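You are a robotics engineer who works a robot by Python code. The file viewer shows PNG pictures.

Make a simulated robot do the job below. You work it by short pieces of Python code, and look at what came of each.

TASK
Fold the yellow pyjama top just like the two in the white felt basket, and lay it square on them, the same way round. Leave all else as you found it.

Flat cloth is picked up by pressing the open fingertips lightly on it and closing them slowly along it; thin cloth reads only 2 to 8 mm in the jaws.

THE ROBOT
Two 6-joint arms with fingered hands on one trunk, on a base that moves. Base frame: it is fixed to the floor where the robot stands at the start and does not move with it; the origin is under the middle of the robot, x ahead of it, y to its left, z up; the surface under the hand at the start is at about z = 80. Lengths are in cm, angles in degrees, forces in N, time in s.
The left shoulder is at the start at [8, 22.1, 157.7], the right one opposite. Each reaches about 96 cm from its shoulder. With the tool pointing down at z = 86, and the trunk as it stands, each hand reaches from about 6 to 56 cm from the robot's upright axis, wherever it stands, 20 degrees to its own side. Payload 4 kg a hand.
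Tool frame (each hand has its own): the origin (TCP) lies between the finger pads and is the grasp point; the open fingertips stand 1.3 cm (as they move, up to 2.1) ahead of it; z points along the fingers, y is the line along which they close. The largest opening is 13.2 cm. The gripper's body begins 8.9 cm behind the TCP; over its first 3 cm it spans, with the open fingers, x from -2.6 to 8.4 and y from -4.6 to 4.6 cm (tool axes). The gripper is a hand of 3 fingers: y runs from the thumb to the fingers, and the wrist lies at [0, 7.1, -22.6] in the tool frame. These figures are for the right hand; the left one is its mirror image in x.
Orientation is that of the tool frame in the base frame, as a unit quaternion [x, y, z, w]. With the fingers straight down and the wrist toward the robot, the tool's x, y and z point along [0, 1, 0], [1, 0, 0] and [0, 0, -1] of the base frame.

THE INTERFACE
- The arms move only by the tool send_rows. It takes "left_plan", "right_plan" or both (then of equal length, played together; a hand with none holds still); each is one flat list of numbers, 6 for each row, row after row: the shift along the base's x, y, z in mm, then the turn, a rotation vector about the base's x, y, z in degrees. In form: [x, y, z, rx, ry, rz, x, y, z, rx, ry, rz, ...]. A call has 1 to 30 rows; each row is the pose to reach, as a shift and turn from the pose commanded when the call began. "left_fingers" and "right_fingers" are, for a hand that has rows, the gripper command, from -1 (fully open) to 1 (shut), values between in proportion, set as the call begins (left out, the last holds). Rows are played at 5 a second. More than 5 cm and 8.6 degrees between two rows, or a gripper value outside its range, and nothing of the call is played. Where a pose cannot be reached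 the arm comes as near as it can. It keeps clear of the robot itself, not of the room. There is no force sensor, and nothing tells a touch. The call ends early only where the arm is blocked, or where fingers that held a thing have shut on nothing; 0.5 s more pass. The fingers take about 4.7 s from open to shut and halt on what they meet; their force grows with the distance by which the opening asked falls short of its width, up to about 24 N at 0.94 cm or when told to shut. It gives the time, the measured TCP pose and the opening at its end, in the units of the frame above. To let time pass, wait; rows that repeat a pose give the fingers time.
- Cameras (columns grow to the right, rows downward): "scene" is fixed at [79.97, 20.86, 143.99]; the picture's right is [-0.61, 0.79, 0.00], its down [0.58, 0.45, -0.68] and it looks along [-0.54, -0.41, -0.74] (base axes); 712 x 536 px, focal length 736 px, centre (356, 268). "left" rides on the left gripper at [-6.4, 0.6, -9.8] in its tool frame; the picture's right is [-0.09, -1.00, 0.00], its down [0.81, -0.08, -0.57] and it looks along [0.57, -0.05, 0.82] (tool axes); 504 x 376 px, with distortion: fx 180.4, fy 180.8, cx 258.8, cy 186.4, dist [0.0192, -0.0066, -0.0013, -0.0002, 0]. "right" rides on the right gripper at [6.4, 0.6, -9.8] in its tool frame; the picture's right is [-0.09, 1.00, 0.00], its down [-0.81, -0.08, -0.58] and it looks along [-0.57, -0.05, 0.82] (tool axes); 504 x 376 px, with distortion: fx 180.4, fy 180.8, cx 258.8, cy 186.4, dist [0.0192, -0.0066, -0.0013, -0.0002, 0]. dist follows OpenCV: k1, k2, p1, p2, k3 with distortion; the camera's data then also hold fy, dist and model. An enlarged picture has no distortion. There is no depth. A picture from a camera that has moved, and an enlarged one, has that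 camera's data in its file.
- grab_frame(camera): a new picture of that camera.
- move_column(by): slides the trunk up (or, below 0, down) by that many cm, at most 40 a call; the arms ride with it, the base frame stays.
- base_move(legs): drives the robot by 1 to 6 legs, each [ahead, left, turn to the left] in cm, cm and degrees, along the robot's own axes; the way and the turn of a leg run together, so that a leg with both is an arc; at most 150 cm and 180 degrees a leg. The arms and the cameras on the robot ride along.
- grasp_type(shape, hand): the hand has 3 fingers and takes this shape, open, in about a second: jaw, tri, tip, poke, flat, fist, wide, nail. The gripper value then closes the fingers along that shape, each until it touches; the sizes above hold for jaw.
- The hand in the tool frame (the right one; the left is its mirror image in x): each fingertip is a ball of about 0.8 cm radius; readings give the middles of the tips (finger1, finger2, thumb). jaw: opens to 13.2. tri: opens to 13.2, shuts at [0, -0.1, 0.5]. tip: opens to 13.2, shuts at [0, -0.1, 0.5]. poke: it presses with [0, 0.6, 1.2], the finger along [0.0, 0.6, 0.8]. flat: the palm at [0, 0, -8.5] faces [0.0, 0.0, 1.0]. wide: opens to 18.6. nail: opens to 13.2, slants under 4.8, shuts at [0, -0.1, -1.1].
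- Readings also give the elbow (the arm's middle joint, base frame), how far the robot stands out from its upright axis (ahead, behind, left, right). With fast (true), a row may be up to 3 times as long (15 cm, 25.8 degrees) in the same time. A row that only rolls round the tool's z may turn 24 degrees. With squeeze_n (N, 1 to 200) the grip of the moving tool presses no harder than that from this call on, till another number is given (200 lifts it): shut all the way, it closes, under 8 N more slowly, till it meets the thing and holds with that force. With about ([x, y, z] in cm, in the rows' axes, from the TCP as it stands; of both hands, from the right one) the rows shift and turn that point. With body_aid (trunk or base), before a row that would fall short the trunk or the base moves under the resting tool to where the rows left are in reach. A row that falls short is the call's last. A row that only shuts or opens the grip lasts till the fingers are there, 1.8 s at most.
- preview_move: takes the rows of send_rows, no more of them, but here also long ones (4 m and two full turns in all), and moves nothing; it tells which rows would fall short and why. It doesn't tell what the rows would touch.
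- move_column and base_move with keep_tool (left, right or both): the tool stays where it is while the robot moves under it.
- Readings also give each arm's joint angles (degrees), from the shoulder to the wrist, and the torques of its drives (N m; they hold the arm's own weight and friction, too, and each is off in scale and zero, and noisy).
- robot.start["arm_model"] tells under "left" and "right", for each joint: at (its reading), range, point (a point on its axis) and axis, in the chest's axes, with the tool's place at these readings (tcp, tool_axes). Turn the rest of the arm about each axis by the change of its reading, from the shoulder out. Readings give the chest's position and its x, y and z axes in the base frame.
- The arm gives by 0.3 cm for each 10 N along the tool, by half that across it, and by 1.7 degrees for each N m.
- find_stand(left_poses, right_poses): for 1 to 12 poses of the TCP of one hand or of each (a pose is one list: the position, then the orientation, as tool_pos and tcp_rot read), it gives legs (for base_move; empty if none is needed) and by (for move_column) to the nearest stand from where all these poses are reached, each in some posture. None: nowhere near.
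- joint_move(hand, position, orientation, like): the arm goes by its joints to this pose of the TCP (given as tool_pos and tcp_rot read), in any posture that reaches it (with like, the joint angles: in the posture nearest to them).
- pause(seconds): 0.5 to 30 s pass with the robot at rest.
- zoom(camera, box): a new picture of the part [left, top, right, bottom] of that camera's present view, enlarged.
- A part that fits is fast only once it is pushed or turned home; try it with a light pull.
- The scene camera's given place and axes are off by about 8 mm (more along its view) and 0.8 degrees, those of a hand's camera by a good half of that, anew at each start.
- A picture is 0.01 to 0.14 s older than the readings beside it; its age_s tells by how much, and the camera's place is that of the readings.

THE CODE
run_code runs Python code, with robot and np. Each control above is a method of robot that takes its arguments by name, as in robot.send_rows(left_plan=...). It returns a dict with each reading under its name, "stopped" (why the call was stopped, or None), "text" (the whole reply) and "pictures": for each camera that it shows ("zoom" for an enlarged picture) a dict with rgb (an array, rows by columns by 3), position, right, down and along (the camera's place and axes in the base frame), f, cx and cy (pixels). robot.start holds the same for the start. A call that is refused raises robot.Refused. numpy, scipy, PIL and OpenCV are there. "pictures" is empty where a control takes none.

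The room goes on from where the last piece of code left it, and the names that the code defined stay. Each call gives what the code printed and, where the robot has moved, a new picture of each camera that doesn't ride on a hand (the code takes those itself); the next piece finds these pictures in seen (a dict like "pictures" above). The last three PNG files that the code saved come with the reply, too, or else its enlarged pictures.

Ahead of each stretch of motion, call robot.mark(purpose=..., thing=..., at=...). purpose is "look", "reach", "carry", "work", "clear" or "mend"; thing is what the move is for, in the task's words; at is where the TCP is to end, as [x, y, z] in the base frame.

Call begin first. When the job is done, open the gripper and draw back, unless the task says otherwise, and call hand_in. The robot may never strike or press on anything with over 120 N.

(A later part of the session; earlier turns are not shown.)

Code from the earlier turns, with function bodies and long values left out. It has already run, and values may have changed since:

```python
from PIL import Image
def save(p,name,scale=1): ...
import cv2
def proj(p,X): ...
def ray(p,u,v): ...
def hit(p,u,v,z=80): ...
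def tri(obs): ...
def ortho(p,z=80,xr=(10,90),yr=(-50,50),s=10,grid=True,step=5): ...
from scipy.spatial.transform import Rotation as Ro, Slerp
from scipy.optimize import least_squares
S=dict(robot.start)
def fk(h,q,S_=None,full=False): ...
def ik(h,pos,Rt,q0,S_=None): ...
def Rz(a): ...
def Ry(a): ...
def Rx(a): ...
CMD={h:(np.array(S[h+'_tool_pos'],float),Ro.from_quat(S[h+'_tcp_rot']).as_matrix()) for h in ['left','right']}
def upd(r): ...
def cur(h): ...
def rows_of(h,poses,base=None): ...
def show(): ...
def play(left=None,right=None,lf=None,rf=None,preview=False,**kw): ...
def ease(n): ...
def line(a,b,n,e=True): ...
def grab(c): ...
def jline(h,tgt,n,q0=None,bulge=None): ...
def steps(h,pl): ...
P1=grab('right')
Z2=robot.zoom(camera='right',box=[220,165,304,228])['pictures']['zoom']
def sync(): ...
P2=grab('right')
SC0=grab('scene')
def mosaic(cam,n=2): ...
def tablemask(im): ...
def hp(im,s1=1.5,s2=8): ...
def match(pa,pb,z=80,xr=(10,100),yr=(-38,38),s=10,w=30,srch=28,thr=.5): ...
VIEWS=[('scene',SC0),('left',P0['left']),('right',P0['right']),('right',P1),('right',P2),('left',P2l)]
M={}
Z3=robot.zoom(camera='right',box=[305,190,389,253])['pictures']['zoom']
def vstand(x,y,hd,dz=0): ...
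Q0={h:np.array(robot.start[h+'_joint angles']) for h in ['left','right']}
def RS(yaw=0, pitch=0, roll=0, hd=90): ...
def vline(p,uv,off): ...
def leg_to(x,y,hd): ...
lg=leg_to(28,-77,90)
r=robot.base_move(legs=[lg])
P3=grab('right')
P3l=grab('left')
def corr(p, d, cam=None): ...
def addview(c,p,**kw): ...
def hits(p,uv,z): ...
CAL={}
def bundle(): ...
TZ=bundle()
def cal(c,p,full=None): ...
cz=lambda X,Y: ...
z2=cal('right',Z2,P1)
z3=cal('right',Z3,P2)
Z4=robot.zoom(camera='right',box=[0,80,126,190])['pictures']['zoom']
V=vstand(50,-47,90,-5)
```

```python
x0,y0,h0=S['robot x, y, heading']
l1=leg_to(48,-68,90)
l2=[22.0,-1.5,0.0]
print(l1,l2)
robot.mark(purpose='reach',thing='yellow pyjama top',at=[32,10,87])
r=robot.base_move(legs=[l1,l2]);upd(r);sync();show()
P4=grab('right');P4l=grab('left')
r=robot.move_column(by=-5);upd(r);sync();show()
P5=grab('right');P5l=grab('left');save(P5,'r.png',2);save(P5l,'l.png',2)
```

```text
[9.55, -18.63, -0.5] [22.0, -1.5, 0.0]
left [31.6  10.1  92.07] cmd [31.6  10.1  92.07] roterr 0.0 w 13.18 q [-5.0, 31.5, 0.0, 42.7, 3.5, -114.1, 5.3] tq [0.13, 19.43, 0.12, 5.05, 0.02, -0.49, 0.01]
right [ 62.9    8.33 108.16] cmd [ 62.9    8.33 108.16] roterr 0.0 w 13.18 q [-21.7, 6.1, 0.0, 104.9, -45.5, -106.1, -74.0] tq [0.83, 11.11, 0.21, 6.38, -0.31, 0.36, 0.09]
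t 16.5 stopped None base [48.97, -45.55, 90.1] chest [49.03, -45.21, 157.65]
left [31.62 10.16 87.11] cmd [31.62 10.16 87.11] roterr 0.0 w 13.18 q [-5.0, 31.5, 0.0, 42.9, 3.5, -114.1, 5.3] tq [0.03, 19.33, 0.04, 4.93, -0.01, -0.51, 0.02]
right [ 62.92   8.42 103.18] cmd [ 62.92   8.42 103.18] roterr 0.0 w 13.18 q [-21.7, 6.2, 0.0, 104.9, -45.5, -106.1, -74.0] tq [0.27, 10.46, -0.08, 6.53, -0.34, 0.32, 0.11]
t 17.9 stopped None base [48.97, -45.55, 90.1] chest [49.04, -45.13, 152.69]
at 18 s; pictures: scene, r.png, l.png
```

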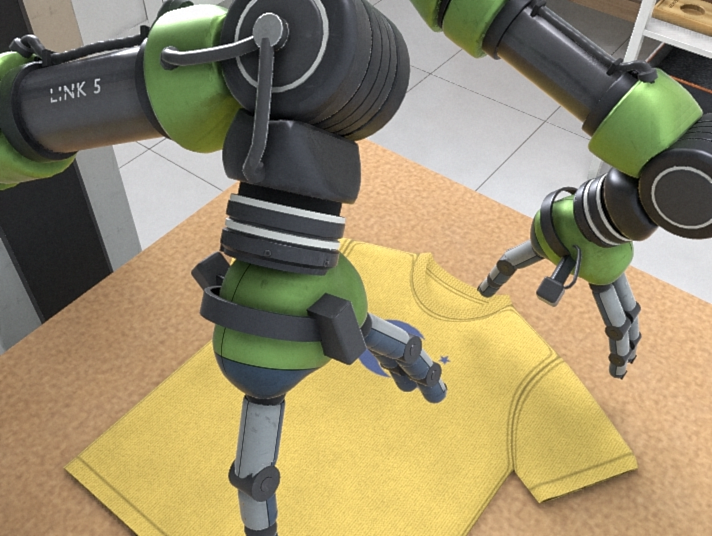

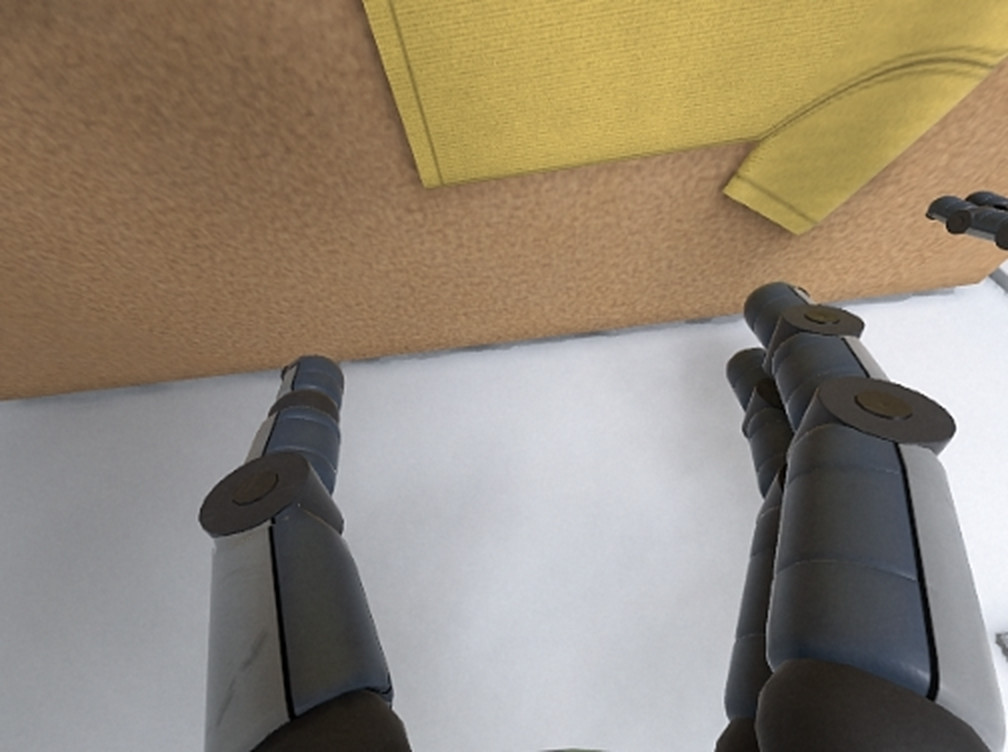

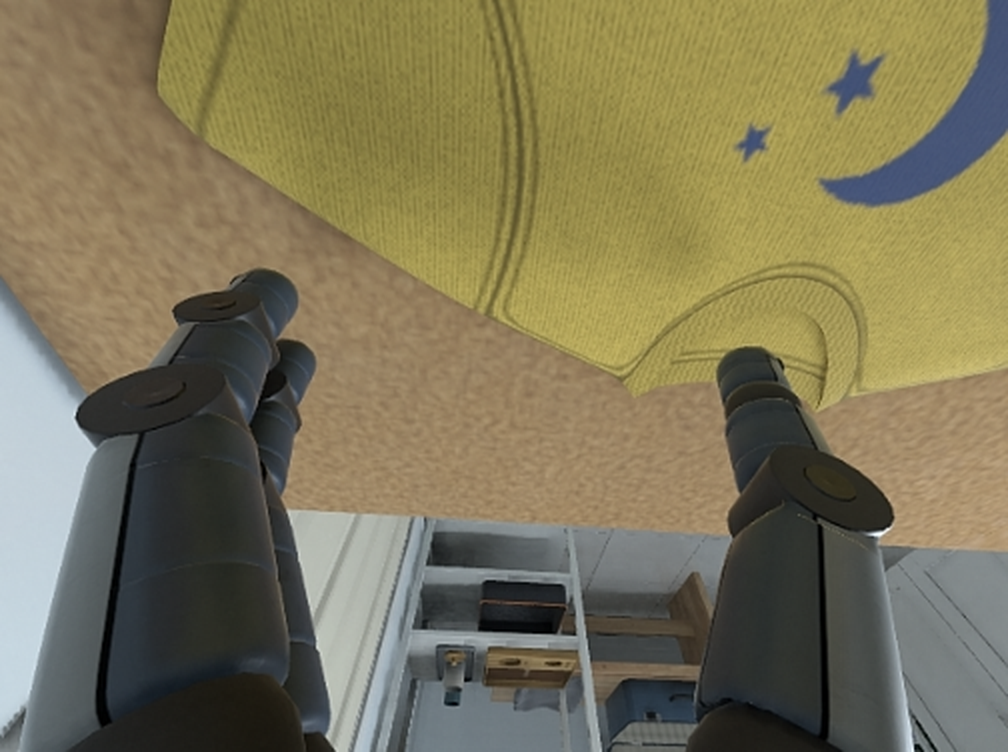

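```python
addview('right',P4);addview('left',P4l);addview('right',P5);addview('left',P5l)
TZ=bundle()
def tips(h):
    p,R=cur(h);return [p+R@np.array(t) for t in S[h+'_fingertips']]
def overlay(p,pts,scale=2,rad=.8):
    im=cv2.resize(np.ascontiguousarray(p['rgb']),None,fx=scale,fy=scale,interpolation=cv2.INTER_CUBIC)
    for X in pts:
        d=X-p['position'];d/=np.linalg.norm(d);a=np.cross(d,[0.3,.5,.8]);a/=np.linalg.norm(a);b=np.cross(d,a)
        t=np.linspace(0,6.3,30)[:,None];uv=proj(p,X+rad*(np.cos(t)*a+np.sin(t)*b))
        if np.isfinite(uv).all(): cv2.polylines(im,[((uv+.5)*scale).astype(np.int32)],True,(255,0,0),1)
    return im
T=tips('left')+tips('right')
Image.fromarray(overlay(cal('left',P5l),T)).save('a.png');Image.fromarray(overlay(cal('right',P5),T)).save('b.png');Image.fromarray(overlay(cal('scene',grab('scene')),T)).save('c.png')
```

```text
view 8 [3, 25, 0, 21, 3, 15, 34, 0]
view 9 [22, 1, 0, 0, 0, 24, 20, 1, 6]
view 10 [1, 25, 0, 23, 4, 9, 30, 0, 66, 2]
view 11 [15, 0, 0, 0, 0, 17, 15, 0, 2, 18, 1]
table z 80.32 +- 0.17 rms 0.4354703191351241
scene [ 0.28  0.52 -0.96  0.27  0.72 -0.48] [0.18 0.15 0.17 0.08 0.13 0.09]
left [ 0.09  0.14  0.34 -0.19  0.01 -0.31] [0.05 0.1  0.15 0.05 0.06 0.07]
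right [-0.43 -0.06 -0.17 -0.04  0.02  0.38] [0.04 0.13 0.12 0.04 0.06 0.05]
[[ 0.    0.01 -0.    0.01  0.01 -0.01]
 [-0.01 -0.04 -0.01  0.01  0.03 -0.  ]
 [-0.03 -0.05  0.01  0.01 -0.03 -0.04]
 [ 0.    0.    0.05 -0.   -0.04  0.  ]
 [ 0.06 -0.02  0.03  0.04 -0.04  0.01]
 [ 0.03 -0.01 -0.04  0.04  0.09 -0.  ]
 [ 0.    0.02 -0.01  0.    0.07  0.03]
 [ 0.    0.   -0.   -0.    0.   -0.  ]
 [-0.04  0.01 -0.05 -0.03  0.02  0.  ]
 [ 0.01  0.03  0.04 -0.03 -0.06 -0.01]
 [-0.03  0.03 -0.04 -0.03  0.02  0.01]
 [-0.02  0.02  0.03 -0.02 -0.06 -0.  ]]
at 18 s; pictures: a.png, b.png, c.png
```

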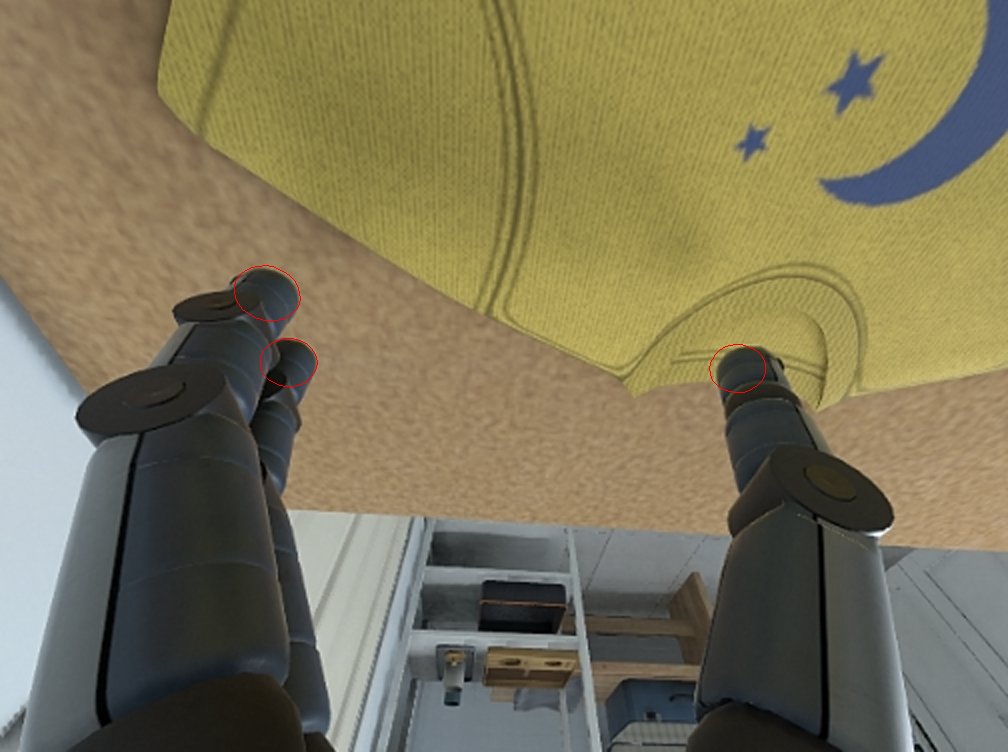

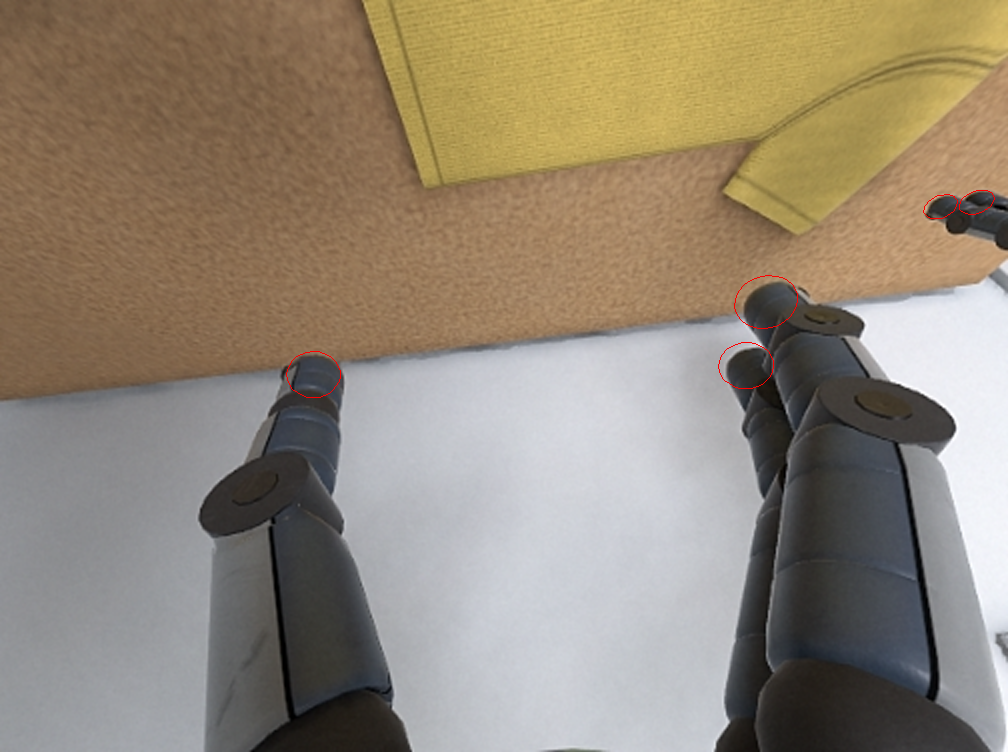

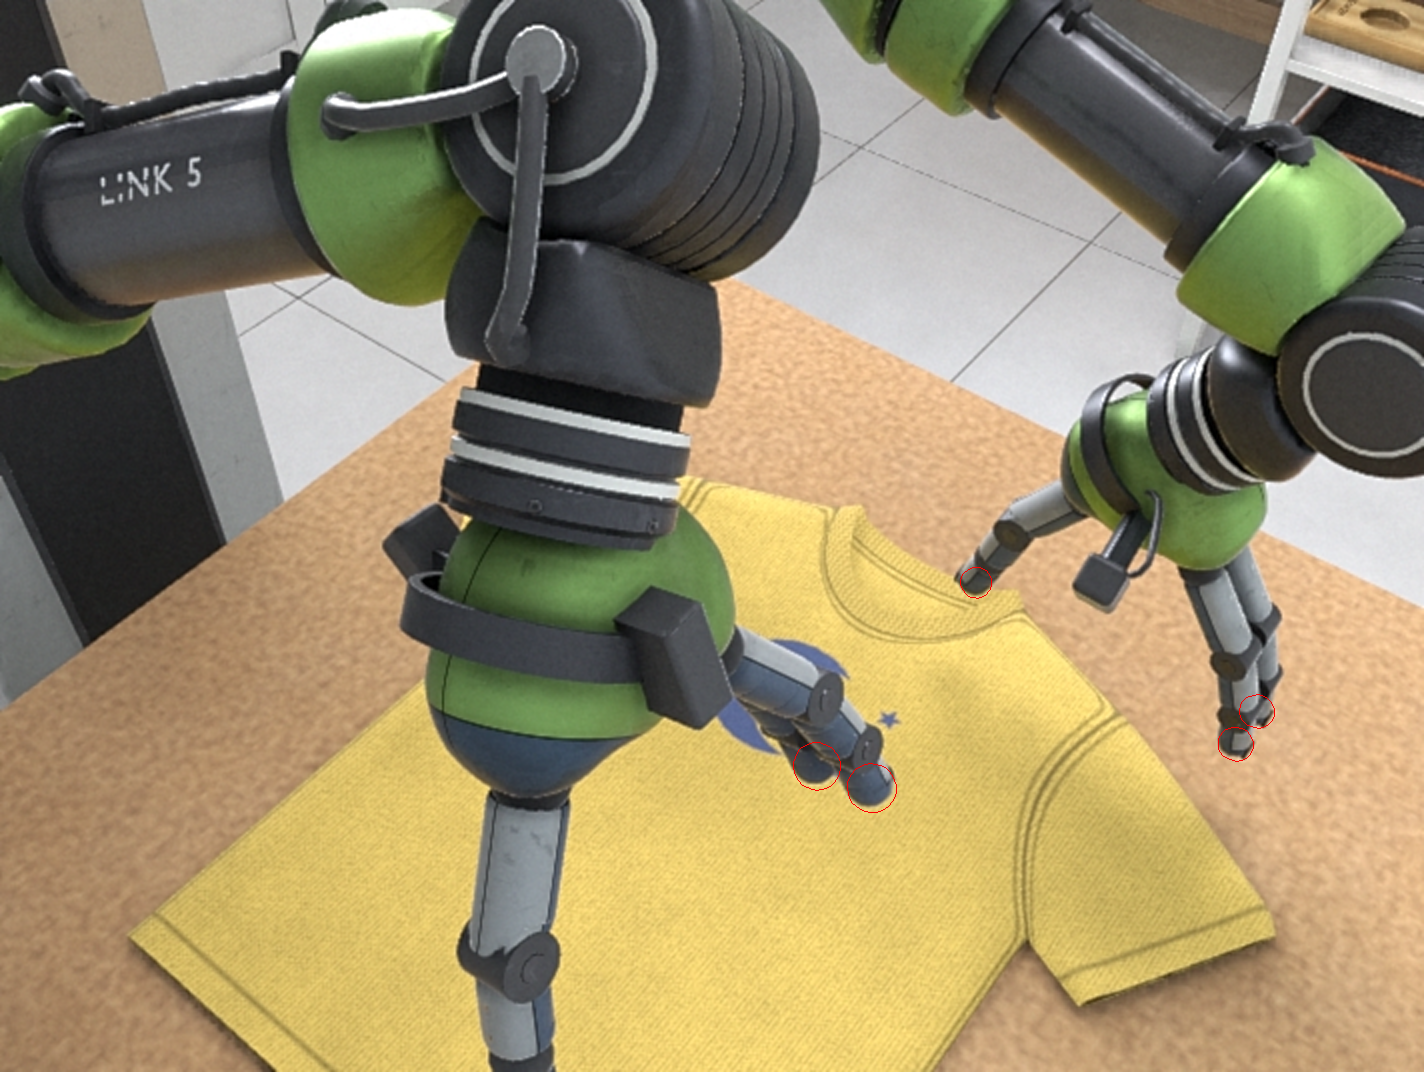

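```python
def gw(w): return float(1-2*w/13.2)
def check(h,pl,V=None,q=None,verbose=False):
    q=np.array(S[h+'_joint angles']) if q is None else q;Q=[];E=[]
    for p,R in pl:
        q,e=ik(h,p,R,q,V);Q.append(q);E.append(e)
    Q=np.array(Q)
    print(h,'max err %.2f'%max(E),'qmin',Q.min(0).round(),'qmax',Q.max(0).round(),'max dq',np.abs(np.diff(Q,axis=0)).max().round(1) if len(Q)>1 else 0)
    if verbose:
        for (p,R),q,e in zip(pl,Q,E):print('   ',p,q.round(),round(e,2))
    return Q
A_L=np.array([31.2,6.2,84.]);A_R=np.array([67.9,5.95,84.])
plL=line(CMD['left'],(A_L,RS()),18)
plR,q1=jline('right',(A_R,RS()),18,bulge=[0,0,0,0,0,4,0])
print(steps('right',plR));check('left',plL);check('right',plR,verbose=True)
r=play(left=plL,right=plR,preview=True)
```

```text
(np.float64(1.5495052626501578), np.float64(6.840145740610232))
left max err 0.00 qmin [  -5.   26.    0.   40.    3. -113.    5.] qmax [  -5.   33.    0.   47.    3. -112.    5.] max dq 0.5
right max err 0.00 qmin [ -21.    7.    0.   48.  -44. -113.  -71.] qmax [  -4.   25.    0.  102.    3. -105.    4.] max dq 5.4
    [ 62.78   8.9  102.38] [ -21.    7.    0.  102.  -44. -106.  -71.] 0.0
    [ 62.64   9.46 101.39] [ -20.    8.    0.  100.  -42. -105.  -68.] 0.0
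    [ 62.53  10.08 100.23] [ -19.    9.    0.   97.  -40. -105.  -65.] 0.0
    [62.46 10.7  98.95] [ -18.   10.    0.   94.  -37. -105.  -60.] 0.0
    [62.47 11.27 97.56] [ -17.   11.    0.   91.  -34. -105.  -56.] 0.0
    [62.58 11.76 96.1 ] [ -16.   12.    0.   87.  -31. -105.  -51.] 0.0
    [62.8  12.12 94.61] [ -15.   13.    0.   84.  -28. -105.  -46.] 0.0
    [63.13 12.31 93.12] [ -14.   15.    0.   80.  -25. -105.  -40.] 0.0
    [63.57 12.29 91.64] [ -13.   16.    0.   76.  -21. -105.  -35.] 0.0
    [64.09 12.06 90.24] [ -11.   17.    0.   72.  -18. -106.  -30.] 0.0
    [64.66 11.62 88.92] [ -10.   18.    0.   68.  -15. -107.  -24.] 0.0
    [65.26 10.98 87.74] [  -9.   19.    0.   65.  -12. -107.  -19.] 0.0
    [65.85 10.19 86.71] [  -8.   21.    0.   61.   -9. -108.  -14.] 0.0
    [66.4   9.3  85.85] [  -7.   22.    0.   58.   -6. -109.  -10.] 0.0
    [66.89  8.37 85.16] [  -6.   23.    0.   55.   -3. -110.   -6.] 0.0
    [67.31  7.46 84.63] [  -5.   23.    0.   52.   -1. -111.   -2.] 0.0
    [67.65  6.64 84.26] [  -4.   24.    0.   50.    1. -112.    1.] 0.0
    [67.9   5.95 84.  ] [  -4.   25.    0.   48.    3. -113.    4.] 0.0
every row is in reach
left fingertips at the last pose, as now bent (base frame): [[32.4, 13.5, 83.5], [30.0, 13.5, 83.5], [31.2, -1.4, 83.6]]
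right fingertips at the last pose, as now bent (base frame): [[66.7, 13.3, 83.4], [69.1, 13.3, 83.4], [67.9, -1.6, 83.5]]
at 18 s; pictures: scene
```

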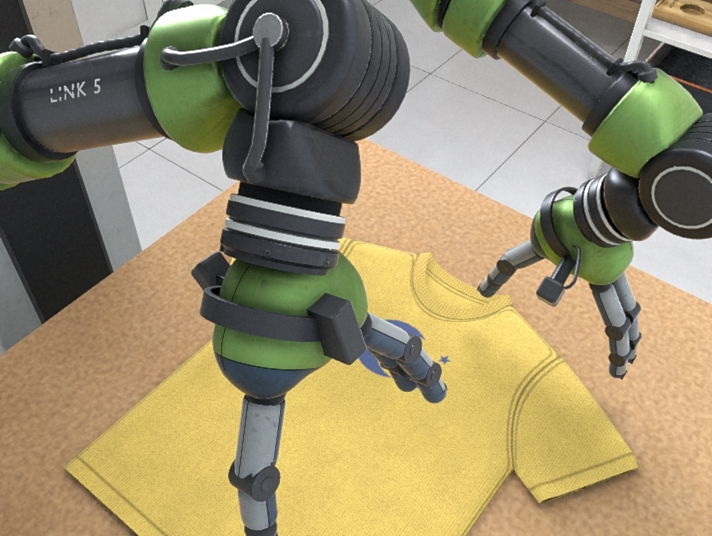

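```python
robot.mark(purpose='reach',thing='yellow pyjama top',at=[67.9,5.95,82])
r=play(left=plL,right=plR,lf=gw(5),rf=gw(5));show()
print(S['left_fingertips'],S['right_fingertips'])
P6=grab('right');P6l=grab('left')
addview('right',P6);addview('left',P6l);TZ=bundle()
T=tips('left')+tips('right');print(np.array(T))
Image.fromarray(overlay(cal('left',P6l),T)).save('a.png');Image.fromarray(overlay(cal('right',P6),T)).save('b.png')
```

```text
left [31.18  6.14 84.  ] cmd [31.2  6.2 84. ] roterr 0.2 w 4.99 q [-4.9, 24.4, 0.0, 49.0, 3.4, -113.2, 5.1] tq [0.2, 16.21, 0.09, 5.17, 0.02, -0.66, 0.05]
right [67.92  5.94 83.94] cmd [67.9   5.95 84.  ] roterr 0.3 w 4.9 q [-3.5, 23.7, 0.0, 50.0, 2.5, -113.6, 3.6] tq [-0.04, 14.98, -0.09, 5.76, 0.11, -0.43, -0.01]
t 22.7 stopped None base [48.97, -45.55, 90.1] chest [49.07, -45.04, 152.69]
[[-1.21, 3.3, 0.43], [1.22, 3.3, 0.47], [-0.04, -3.45, 0.31]] [[1.22, 3.26, 0.51], [-1.19, 3.28, 0.51], [-0.01, -3.38, 0.38]]
view 12 [0, 1, 0, 23, 1, 0, 17, 0, 17, 0, 18, 0]
view 13 [12, 1, 0, 0, 0, 12, 10, 0, 0, 10, 0, 7, 0]
table z 80.32 +- 0.15 rms 0.41900116475709387
scene [ 0.3   0.53 -0.96  0.26  0.7  -0.48] [0.17 0.14 0.16 0.08 0.12 0.08]
left [ 0.08  0.14  0.36 -0.2  -0.   -0.31] [0.04 0.09 0.14 0.05 0.05 0.06]
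right [-0.44 -0.06 -0.16 -0.02  0.01  0.37] [0.03 0.12 0.11 0.03 0.06 0.05]
[[ 0.    0.01 -0.    0.01  0.01 -0.01]
 [-0.01 -0.03 -0.02  0.01  0.05 -0.01]
 [-0.02 -0.06  0.    0.02 -0.03 -0.04]
 [ 0.02 -0.    0.05 -0.02 -0.03  0.01]
 [ 0.07 -0.02  0.02  0.02 -0.02  0.02]
 [ 0.03 -0.01 -0.04  0.04  0.1  -0.  ]
 [ 0.01  0.02 -0.01 -0.02  0.07  0.04]
 [ 0.    0.    0.   -0.    0.   -0.  ]
 [-0.03  0.02 -0.04 -0.04  0.03  0.01]
 [ 0.01  0.03  0.02 -0.02 -0.05 -0.01]
 [-0.03  0.04 -0.04 -0.04  0.03  0.02]
 [-0.02  0.01  0.02 -0.02 -0.05 -0.01]
 [-0.05  0.    0.02  0.07 -0.06 -0.02]
 [-0.01  0.01  0.04 -0.02 -0.06  0.01]]
[[32.38  9.44 83.56]
 [29.95  9.44 83.52]
 [31.23  2.69 83.7 ]
 [66.69  9.19 83.42]
 [69.1   9.22 83.41]
 [67.94  2.56 83.57]]
at 23 s; pictures: scene, a.png, b.png
```

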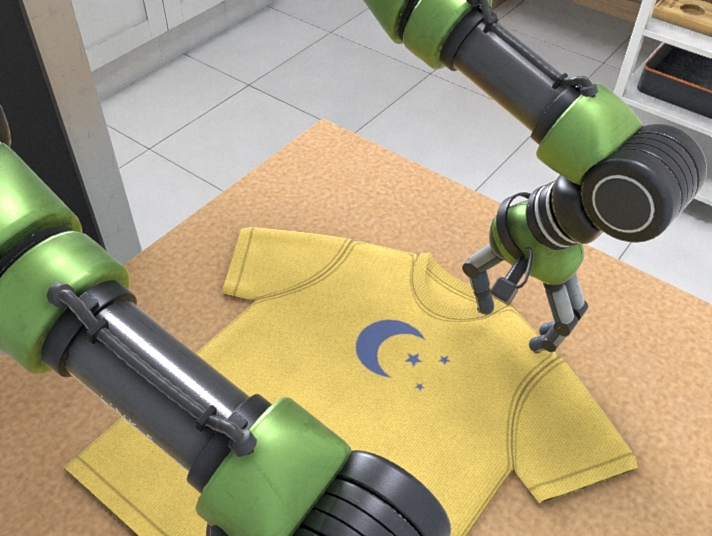

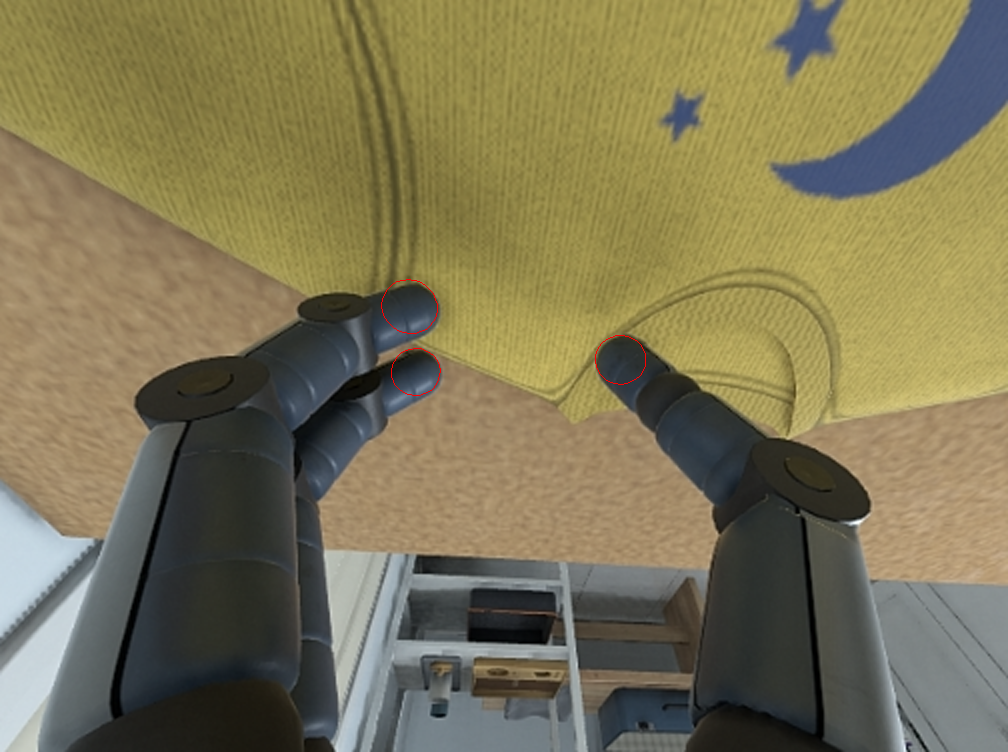

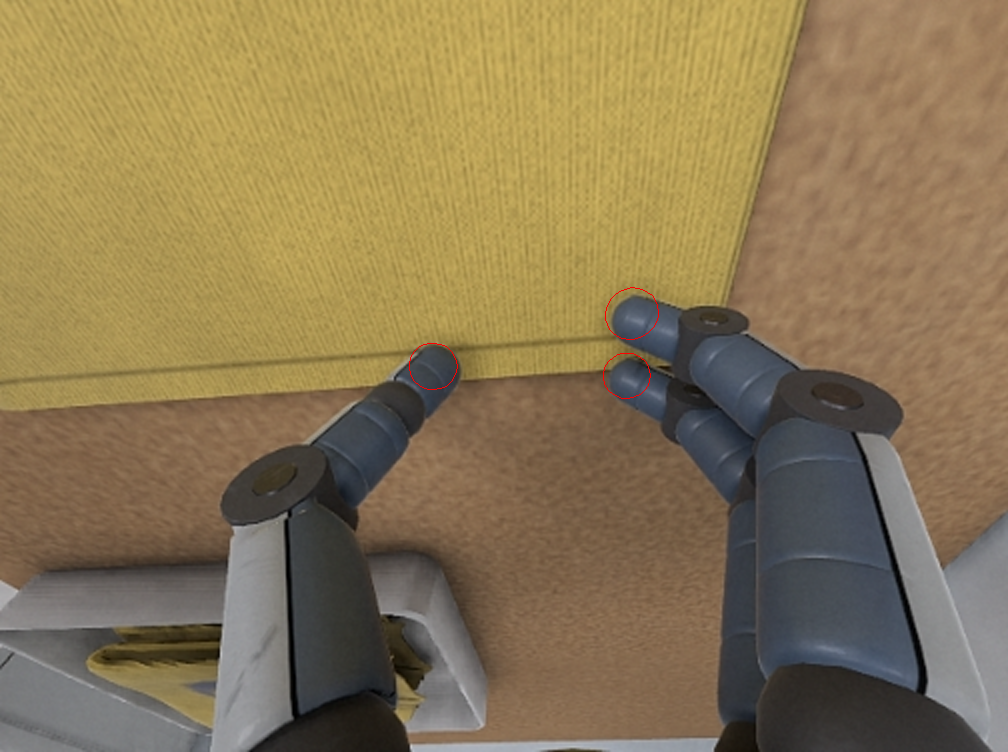

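```python
def goto(l=None,r=None,n=4,**kw):
    return play(left=None if l is None else line(CMD['left'],l,n),right=None if r is None else line(CMD['right'],r,n),**kw)
def tq(n=12):
    out={h:[] for h in ['left','right']}
    return out
def wz(p,z): return np.array([p[0],p[1],z])
r=goto((wz(A_L,81.6),RS(0,1)),(wz(A_R,81.6),RS(0,1)),5);show()
print(S['left_fingertips'],S['right_fingertips']);print(np.array(tips('left')+tips('right')))
save(grab('left'),'l.png',2);save(grab('right'),'r.png',2)
```

```text
left [31.15  6.08 81.66] cmd [31.2  6.2 81.6] roterr 0.3 w 4.96 q [-5.0, 26.1, 0.0, 42.0, 3.1, -107.1, 4.9] tq [0.27, 16.55, 0.09, 4.09, -0.1, -0.48, 0.08]
right [67.94  5.95 81.64] cmd [67.9   5.95 81.6 ] roterr 0.3 w 4.93 q [-3.6, 25.1, 0.0, 43.7, 2.2, -107.6, 3.5] tq [0.06, 14.4, 0.0, 4.43, 0.13, -0.23, -0.04]
t 24.2 stopped None base [48.97, -45.55, 90.1] chest [49.07, -45.09, 152.7]
[[-1.21, 3.3, 0.43], [1.22, 3.3, 0.47], [-0.04, -3.45, 0.31]] [[1.22, 3.26, 0.51], [-1.19, 3.28, 0.51], [0.01, -3.27, 0.38]]
[[32.35  9.39 81.27]
 [29.92  9.38 81.24]
 [31.2   2.63 81.3 ]
 [66.71  9.21 81.19]
 [69.12  9.24 81.19]
 [67.94  2.69 81.2 ]]
at 24 s; pictures: scene, l.png, r.png
```

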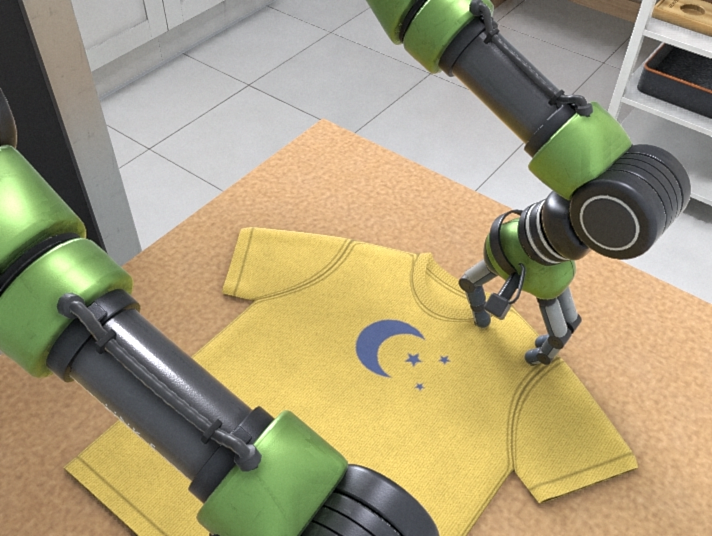

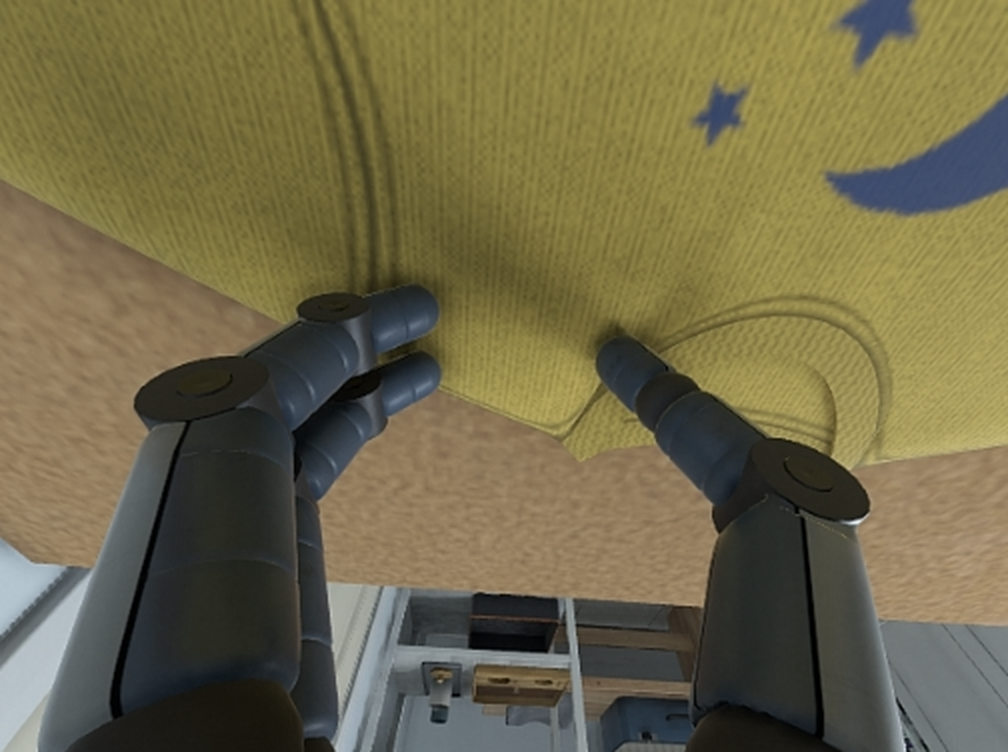

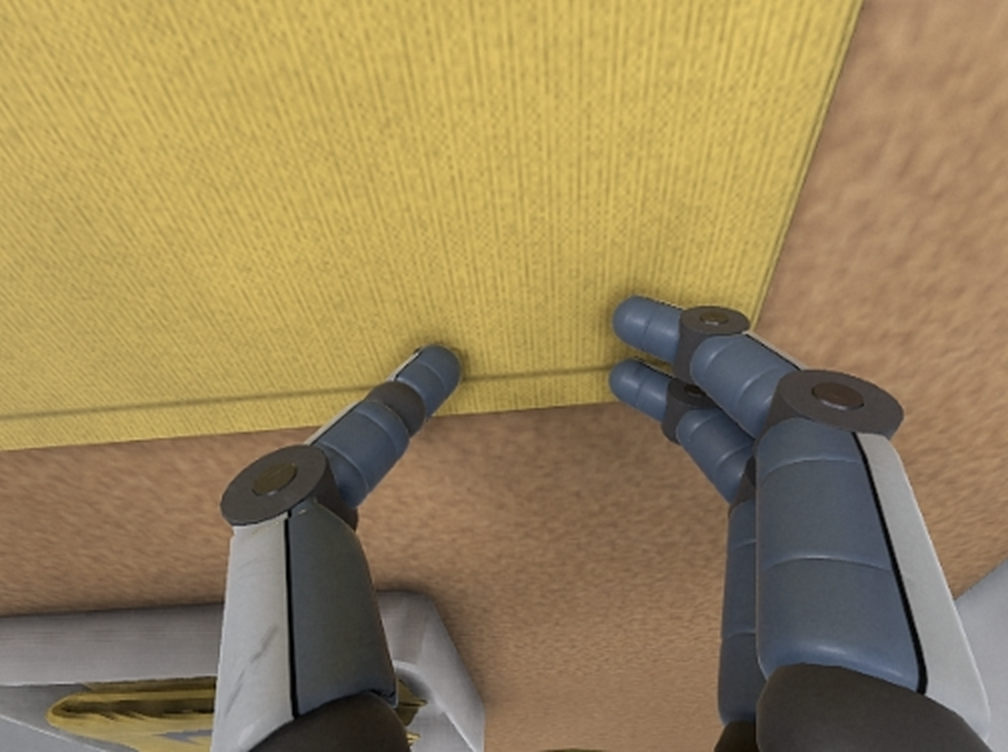

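```python
r=goto((wz(A_L,81.25),RS(0,1)),(wz(A_R,81.25),RS(0,1)),2);show()
print(S['left_fingertips'],S['right_fingertips']);print(np.array(tips('left')+tips('right')))
def zz(cam,box=(170,110,350,245)): return robot.zoom(camera=cam,box=list(box))['pictures']['zoom']
def both(name='a.png',box=(150,90,370,255)):
    a=zz('left',box);b=zz('right',box)
    im=np.hstack([a['rgb'],b['rgb']]);Image.fromarray(cv2.resize(im,None,fx=1.5,fy=1.5,interpolation=cv2.INTER_CUBIC)).save(name);return a,b
both()
```

```text
left [31.17  6.1  81.57] cmd [31.2   6.2  81.25] roterr 0.6 w 5.02 q [-5.0, 27.1, 0.0, 40.1, 3.1, -106.4, 4.9] tq [0.09, 14.27, 0.1, 2.86, 0.04, 0.26, 0.02]
right [67.94  6.   81.54] cmd [67.9   5.95 81.25] roterr 0.3 w 5.06 q [-3.6, 25.9, 0.0, 42.1, 2.2, -106.9, 3.5] tq [-0.16, 11.29, -0.15, 2.73, 0.3, 0.31, -0.05]
t 25.2 stopped None base [48.97, -45.55, 90.1] chest [49.07, -45.24, 152.71]
[[-1.21, 3.3, 0.43], [1.22, 3.3, 0.47], [-0.04, -3.45, 0.31]] [[1.22, 3.26, 0.51], [-1.19, 3.28, 0.51], [0.01, -3.43, 0.46]]
[[32.37  9.41 81.16]
 [29.94  9.4  81.13]
 [31.22  2.65 81.23]
 [66.71  9.26 81.08]
 [69.12  9.29 81.08]
 [67.94  2.58 81.03]]
at 25 s; pictures: scene, a.png
```

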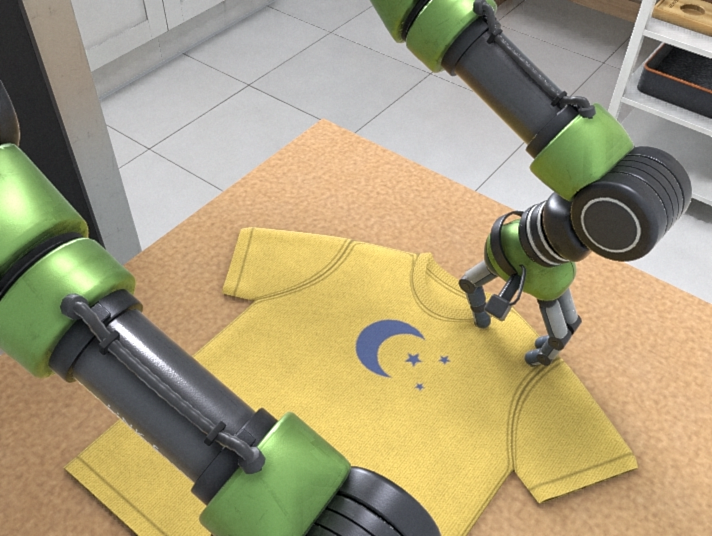

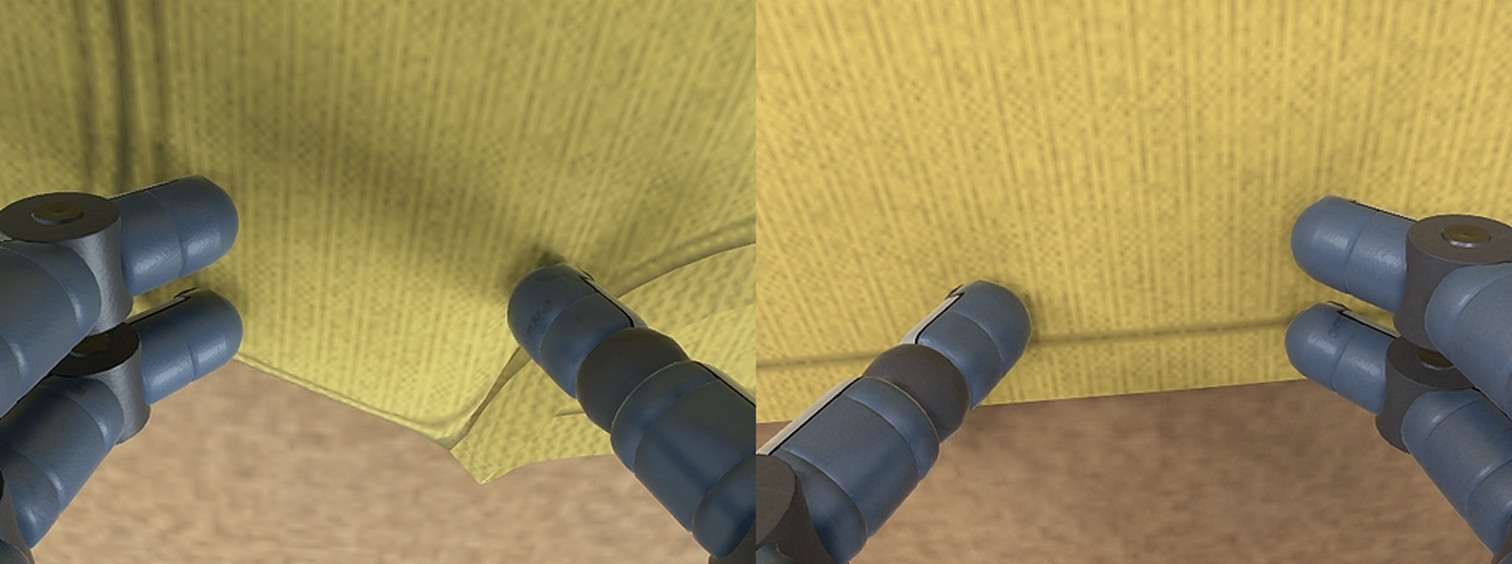

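```python
robot.mark(purpose='work',thing='yellow pyjama top',at=[67.9,5.95,81.3])
r=play(left=[CMD['left']],right=[CMD['right']],lf=1,rf=1,squeeze_n=7);show()
print(S['left_fingertips'],S['right_fingertips'])
both()
```

```text
left [31.17  5.93 81.51] cmd [31.2   6.2  81.25] roterr 0.5 w 1.34 q [-5.0, 26.7, 0.0, 40.7, 3.2, -106.5, 4.8] tq [0.53, 16.65, 0.08, 4.73, -0.02, 0.4, 0.04]
right [67.91  5.73 81.43] cmd [67.9   5.95 81.25] roterr 0.6 w 1.44 q [-3.6, 26.0, 0.0, 41.7, 2.3, -107.0, 3.5] tq [-0.14, 14.48, -0.17, 5.26, 0.09, 1.0, -0.03]
t 29.2 stopped None base [48.97, -45.57, 90.1] chest [49.06, -45.3, 152.7]
[[-1.19, -0.2, 0.23], [1.14, -0.46, 0.3], [0.04, -2.82, 0.3]] [[1.25, -0.31, 0.24], [-1.2, -0.36, 0.25], [-0.02, -2.82, 0.35]]
at 30 s; pictures: scene, a.png
```

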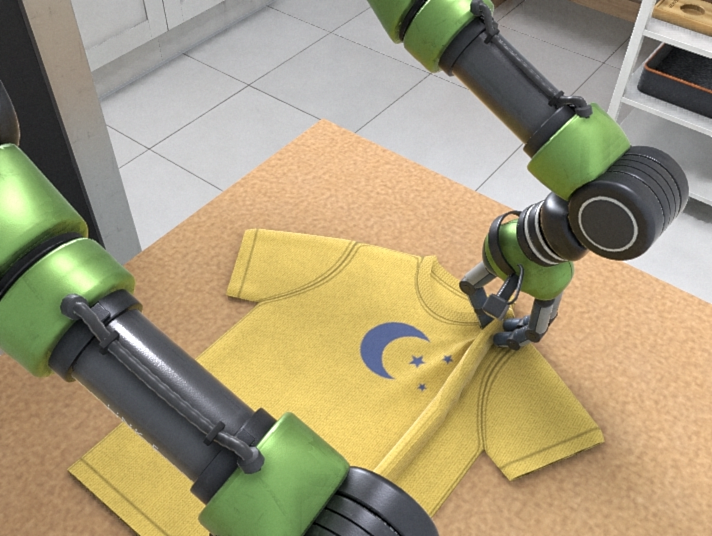

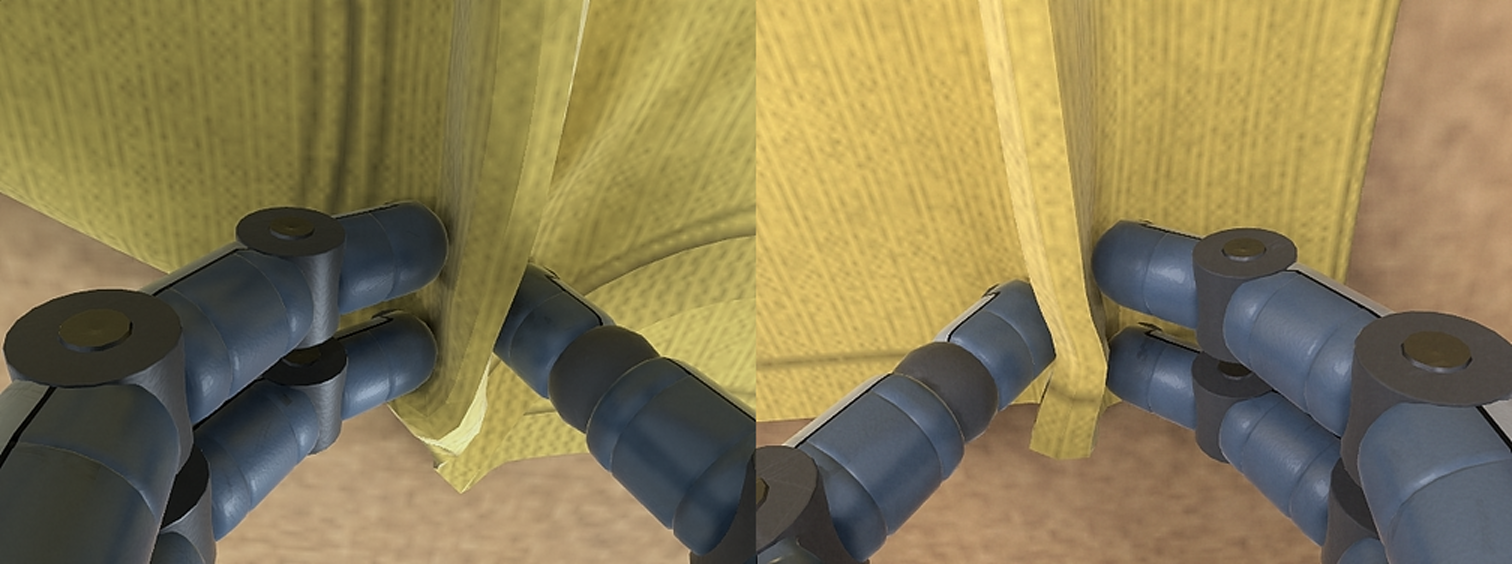

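```python
from scipy.interpolate import PchipInterpolator
def curve(keys,n,t0=0,t1=1,e=True):
    # keys: rows of parameters, spaced by their first column
    K=np.array(keys,float);f=PchipInterpolator(K[:,0],K[:,1:])
    ts=ease(n) if e else np.arange(1,n+1)/n
    return f(K[0,0]+(K[-1,0]-K[0,0])*(t0+(t1-t0)*ts))
c=curve([[0,6.1,81.3,1],[.15,5.7,81.8,1],[1,4,92,24]],9)
c=np.vstack([[6.1,81.3,1],[6.1,81.35,1],c])
plL=[(np.array([31.1,y,z]),RS(0,p)) for y,z,p in c];plR=[(np.array([68.0,y-.25,z]),RS(0,p)) for y,z,p in c]
check('left',plL);check('right',plR)
r=play(left=plL,right=plR,lf=1,rf=1,squeeze_n=18);show()
print(S['left_fingertips'],S['right_fingertips'])
save(grab('left'),'l.png',2);save(grab('right'),'r.png',2)
```

```text
left max err 0.00 qmin [  -6.    2.    0.   37.    2. -115.    4.] qmax [  -5.   28.    0.   95.    3. -104.    7.] max dq 9.3
right max err 0.00 qmin [  -4.    1.    0.   39.    1. -115.    3.] qmax [  -3.   27.    0.   96.    2. -105.    5.] max dq 9.2
left [31.09  3.95 92.03] cmd [31.1  4.  92. ] roterr 0.3 w 0.99 q [-6.1, 0.9, 0.0, 96.0, 2.1, -112.8, 6.7] tq [0.29, 9.25, 0.03, 6.26, -0.1, -0.25, 0.11]
right [67.97  3.81 91.95] cmd [68.    3.75 92.  ] roterr 0.3 w 0.83 q [-4.7, 0.2, 0.0, 96.6, 1.2, -112.5, 5.0] tq [0.69, 8.75, 0.11, 7.02, -0.01, -0.11, 0.01]
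t 33.5 stopped None base [48.97, -45.56, 90.1] chest [49.07, -45.16, 152.69]
[[-1.16, -0.52, 0.17], [1.18, -0.54, 0.31], [0.05, -2.32, 0.26]] [[1.25, -0.57, 0.27], [-1.1, -0.61, 0.2], [-0.01, -2.05, 0.24]]
at 34 s; pictures: scene, l.png, r.png
```

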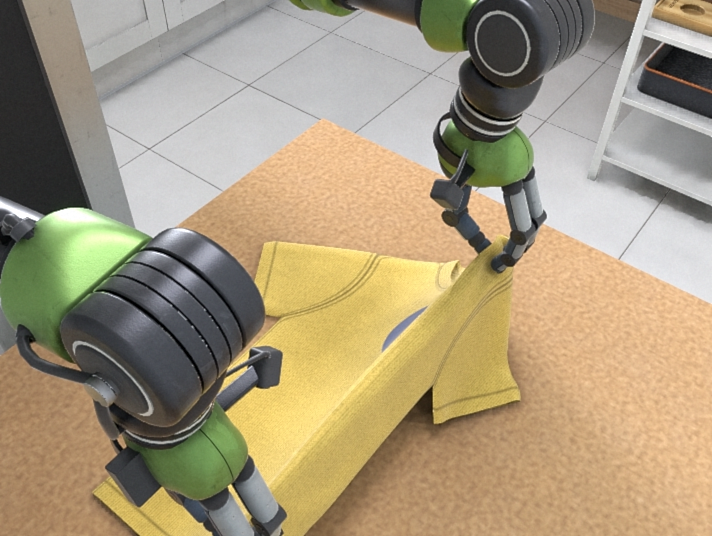

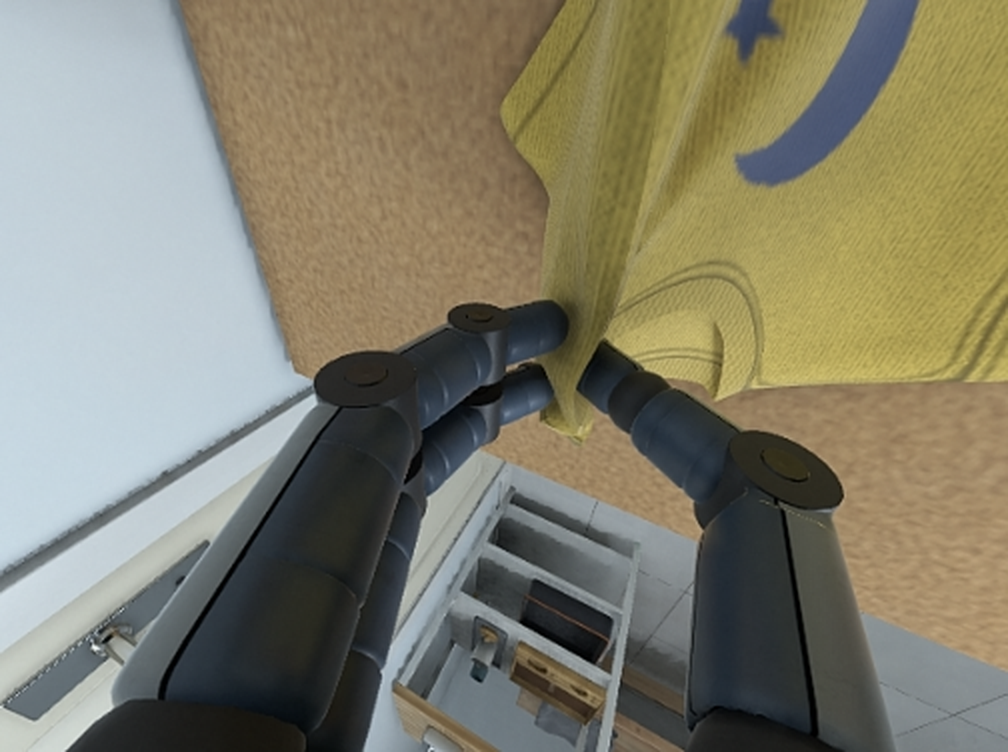

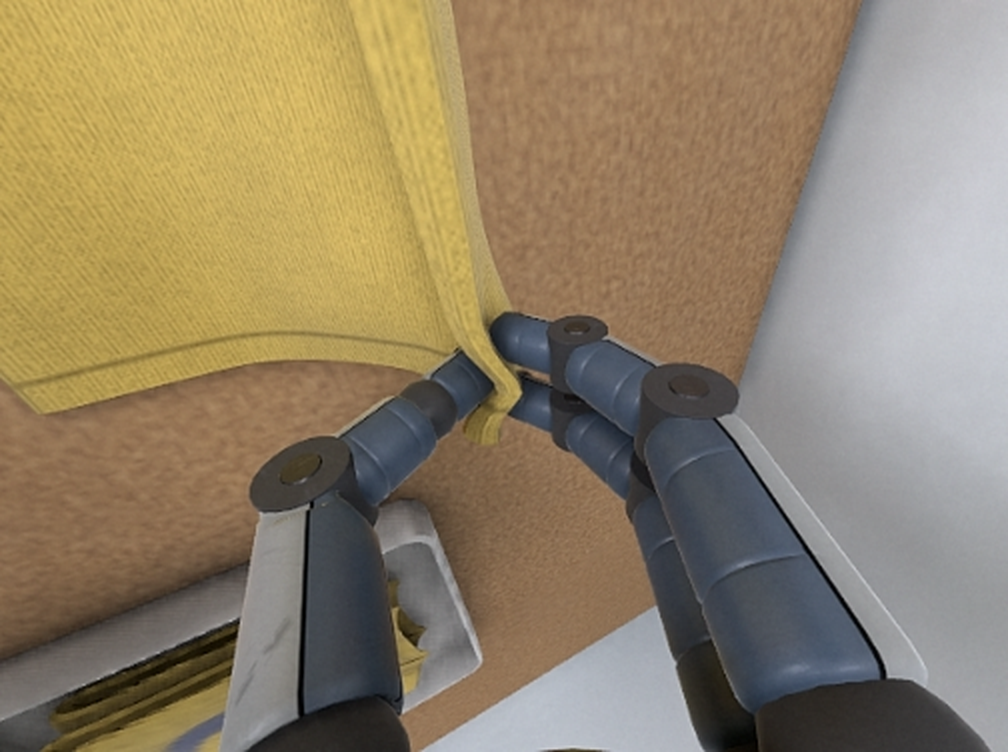

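```python
c=curve([[0,4,92,24],[.35,5,101,40],[.75,9.5,111.5,55],[1,12.5,115.5,60]],20)
plL=[(np.array([31.1,y,z]),RS(0,p)) for y,z,p in c];plR=[(np.array([68.0,y-.25,z]),RS(0,p)) for y,z,p in c]
check('left',plL);check('right',plR)
robot.mark(purpose='work',thing='yellow pyjama top',at=[68,12.3,115.5])
r=play(left=plL,right=plR);show()
save(grab('left'),'l.png',2);save(grab('right'),'r.png',2)
```

```text
left max err 0.00 qmin [  -7.   -6.    0.   97.   -2. -112.    6.] qmax [  -6.    2.    0.  126.    2. -107.    7.] max dq 2.8
right max err 0.00 qmin [  -5.   -6.    0.   98.   -2. -112.    4.] qmax [  -5.    1.    0.  126.    1. -107.    5.] max dq 2.8
left [ 31.06  12.39 115.52] cmd [ 31.1  12.5 115.5] roterr 0.0 w 0.99 q [-7.1, 1.0, 0.0, 126.4, -2.5, -107.4, 5.8] tq [0.76, 9.36, 0.19, 6.06, -0.14, 0.5, 0.16]
right [ 67.97  12.27 115.38] cmd [ 68.    12.25 115.5 ] roterr 0.3 w 0.8 q [-5.3, 0.5, 0.0, 126.7, -1.9, -107.4, 4.6] tq [0.16, 8.79, 0.14, 6.46, -0.12, 0.54, 0.04]
t 38.3 stopped None base [48.97, -45.55, 90.1] chest [49.07, -45.19, 152.69]
at 39 s; pictures: scene, l.png, r.png
```

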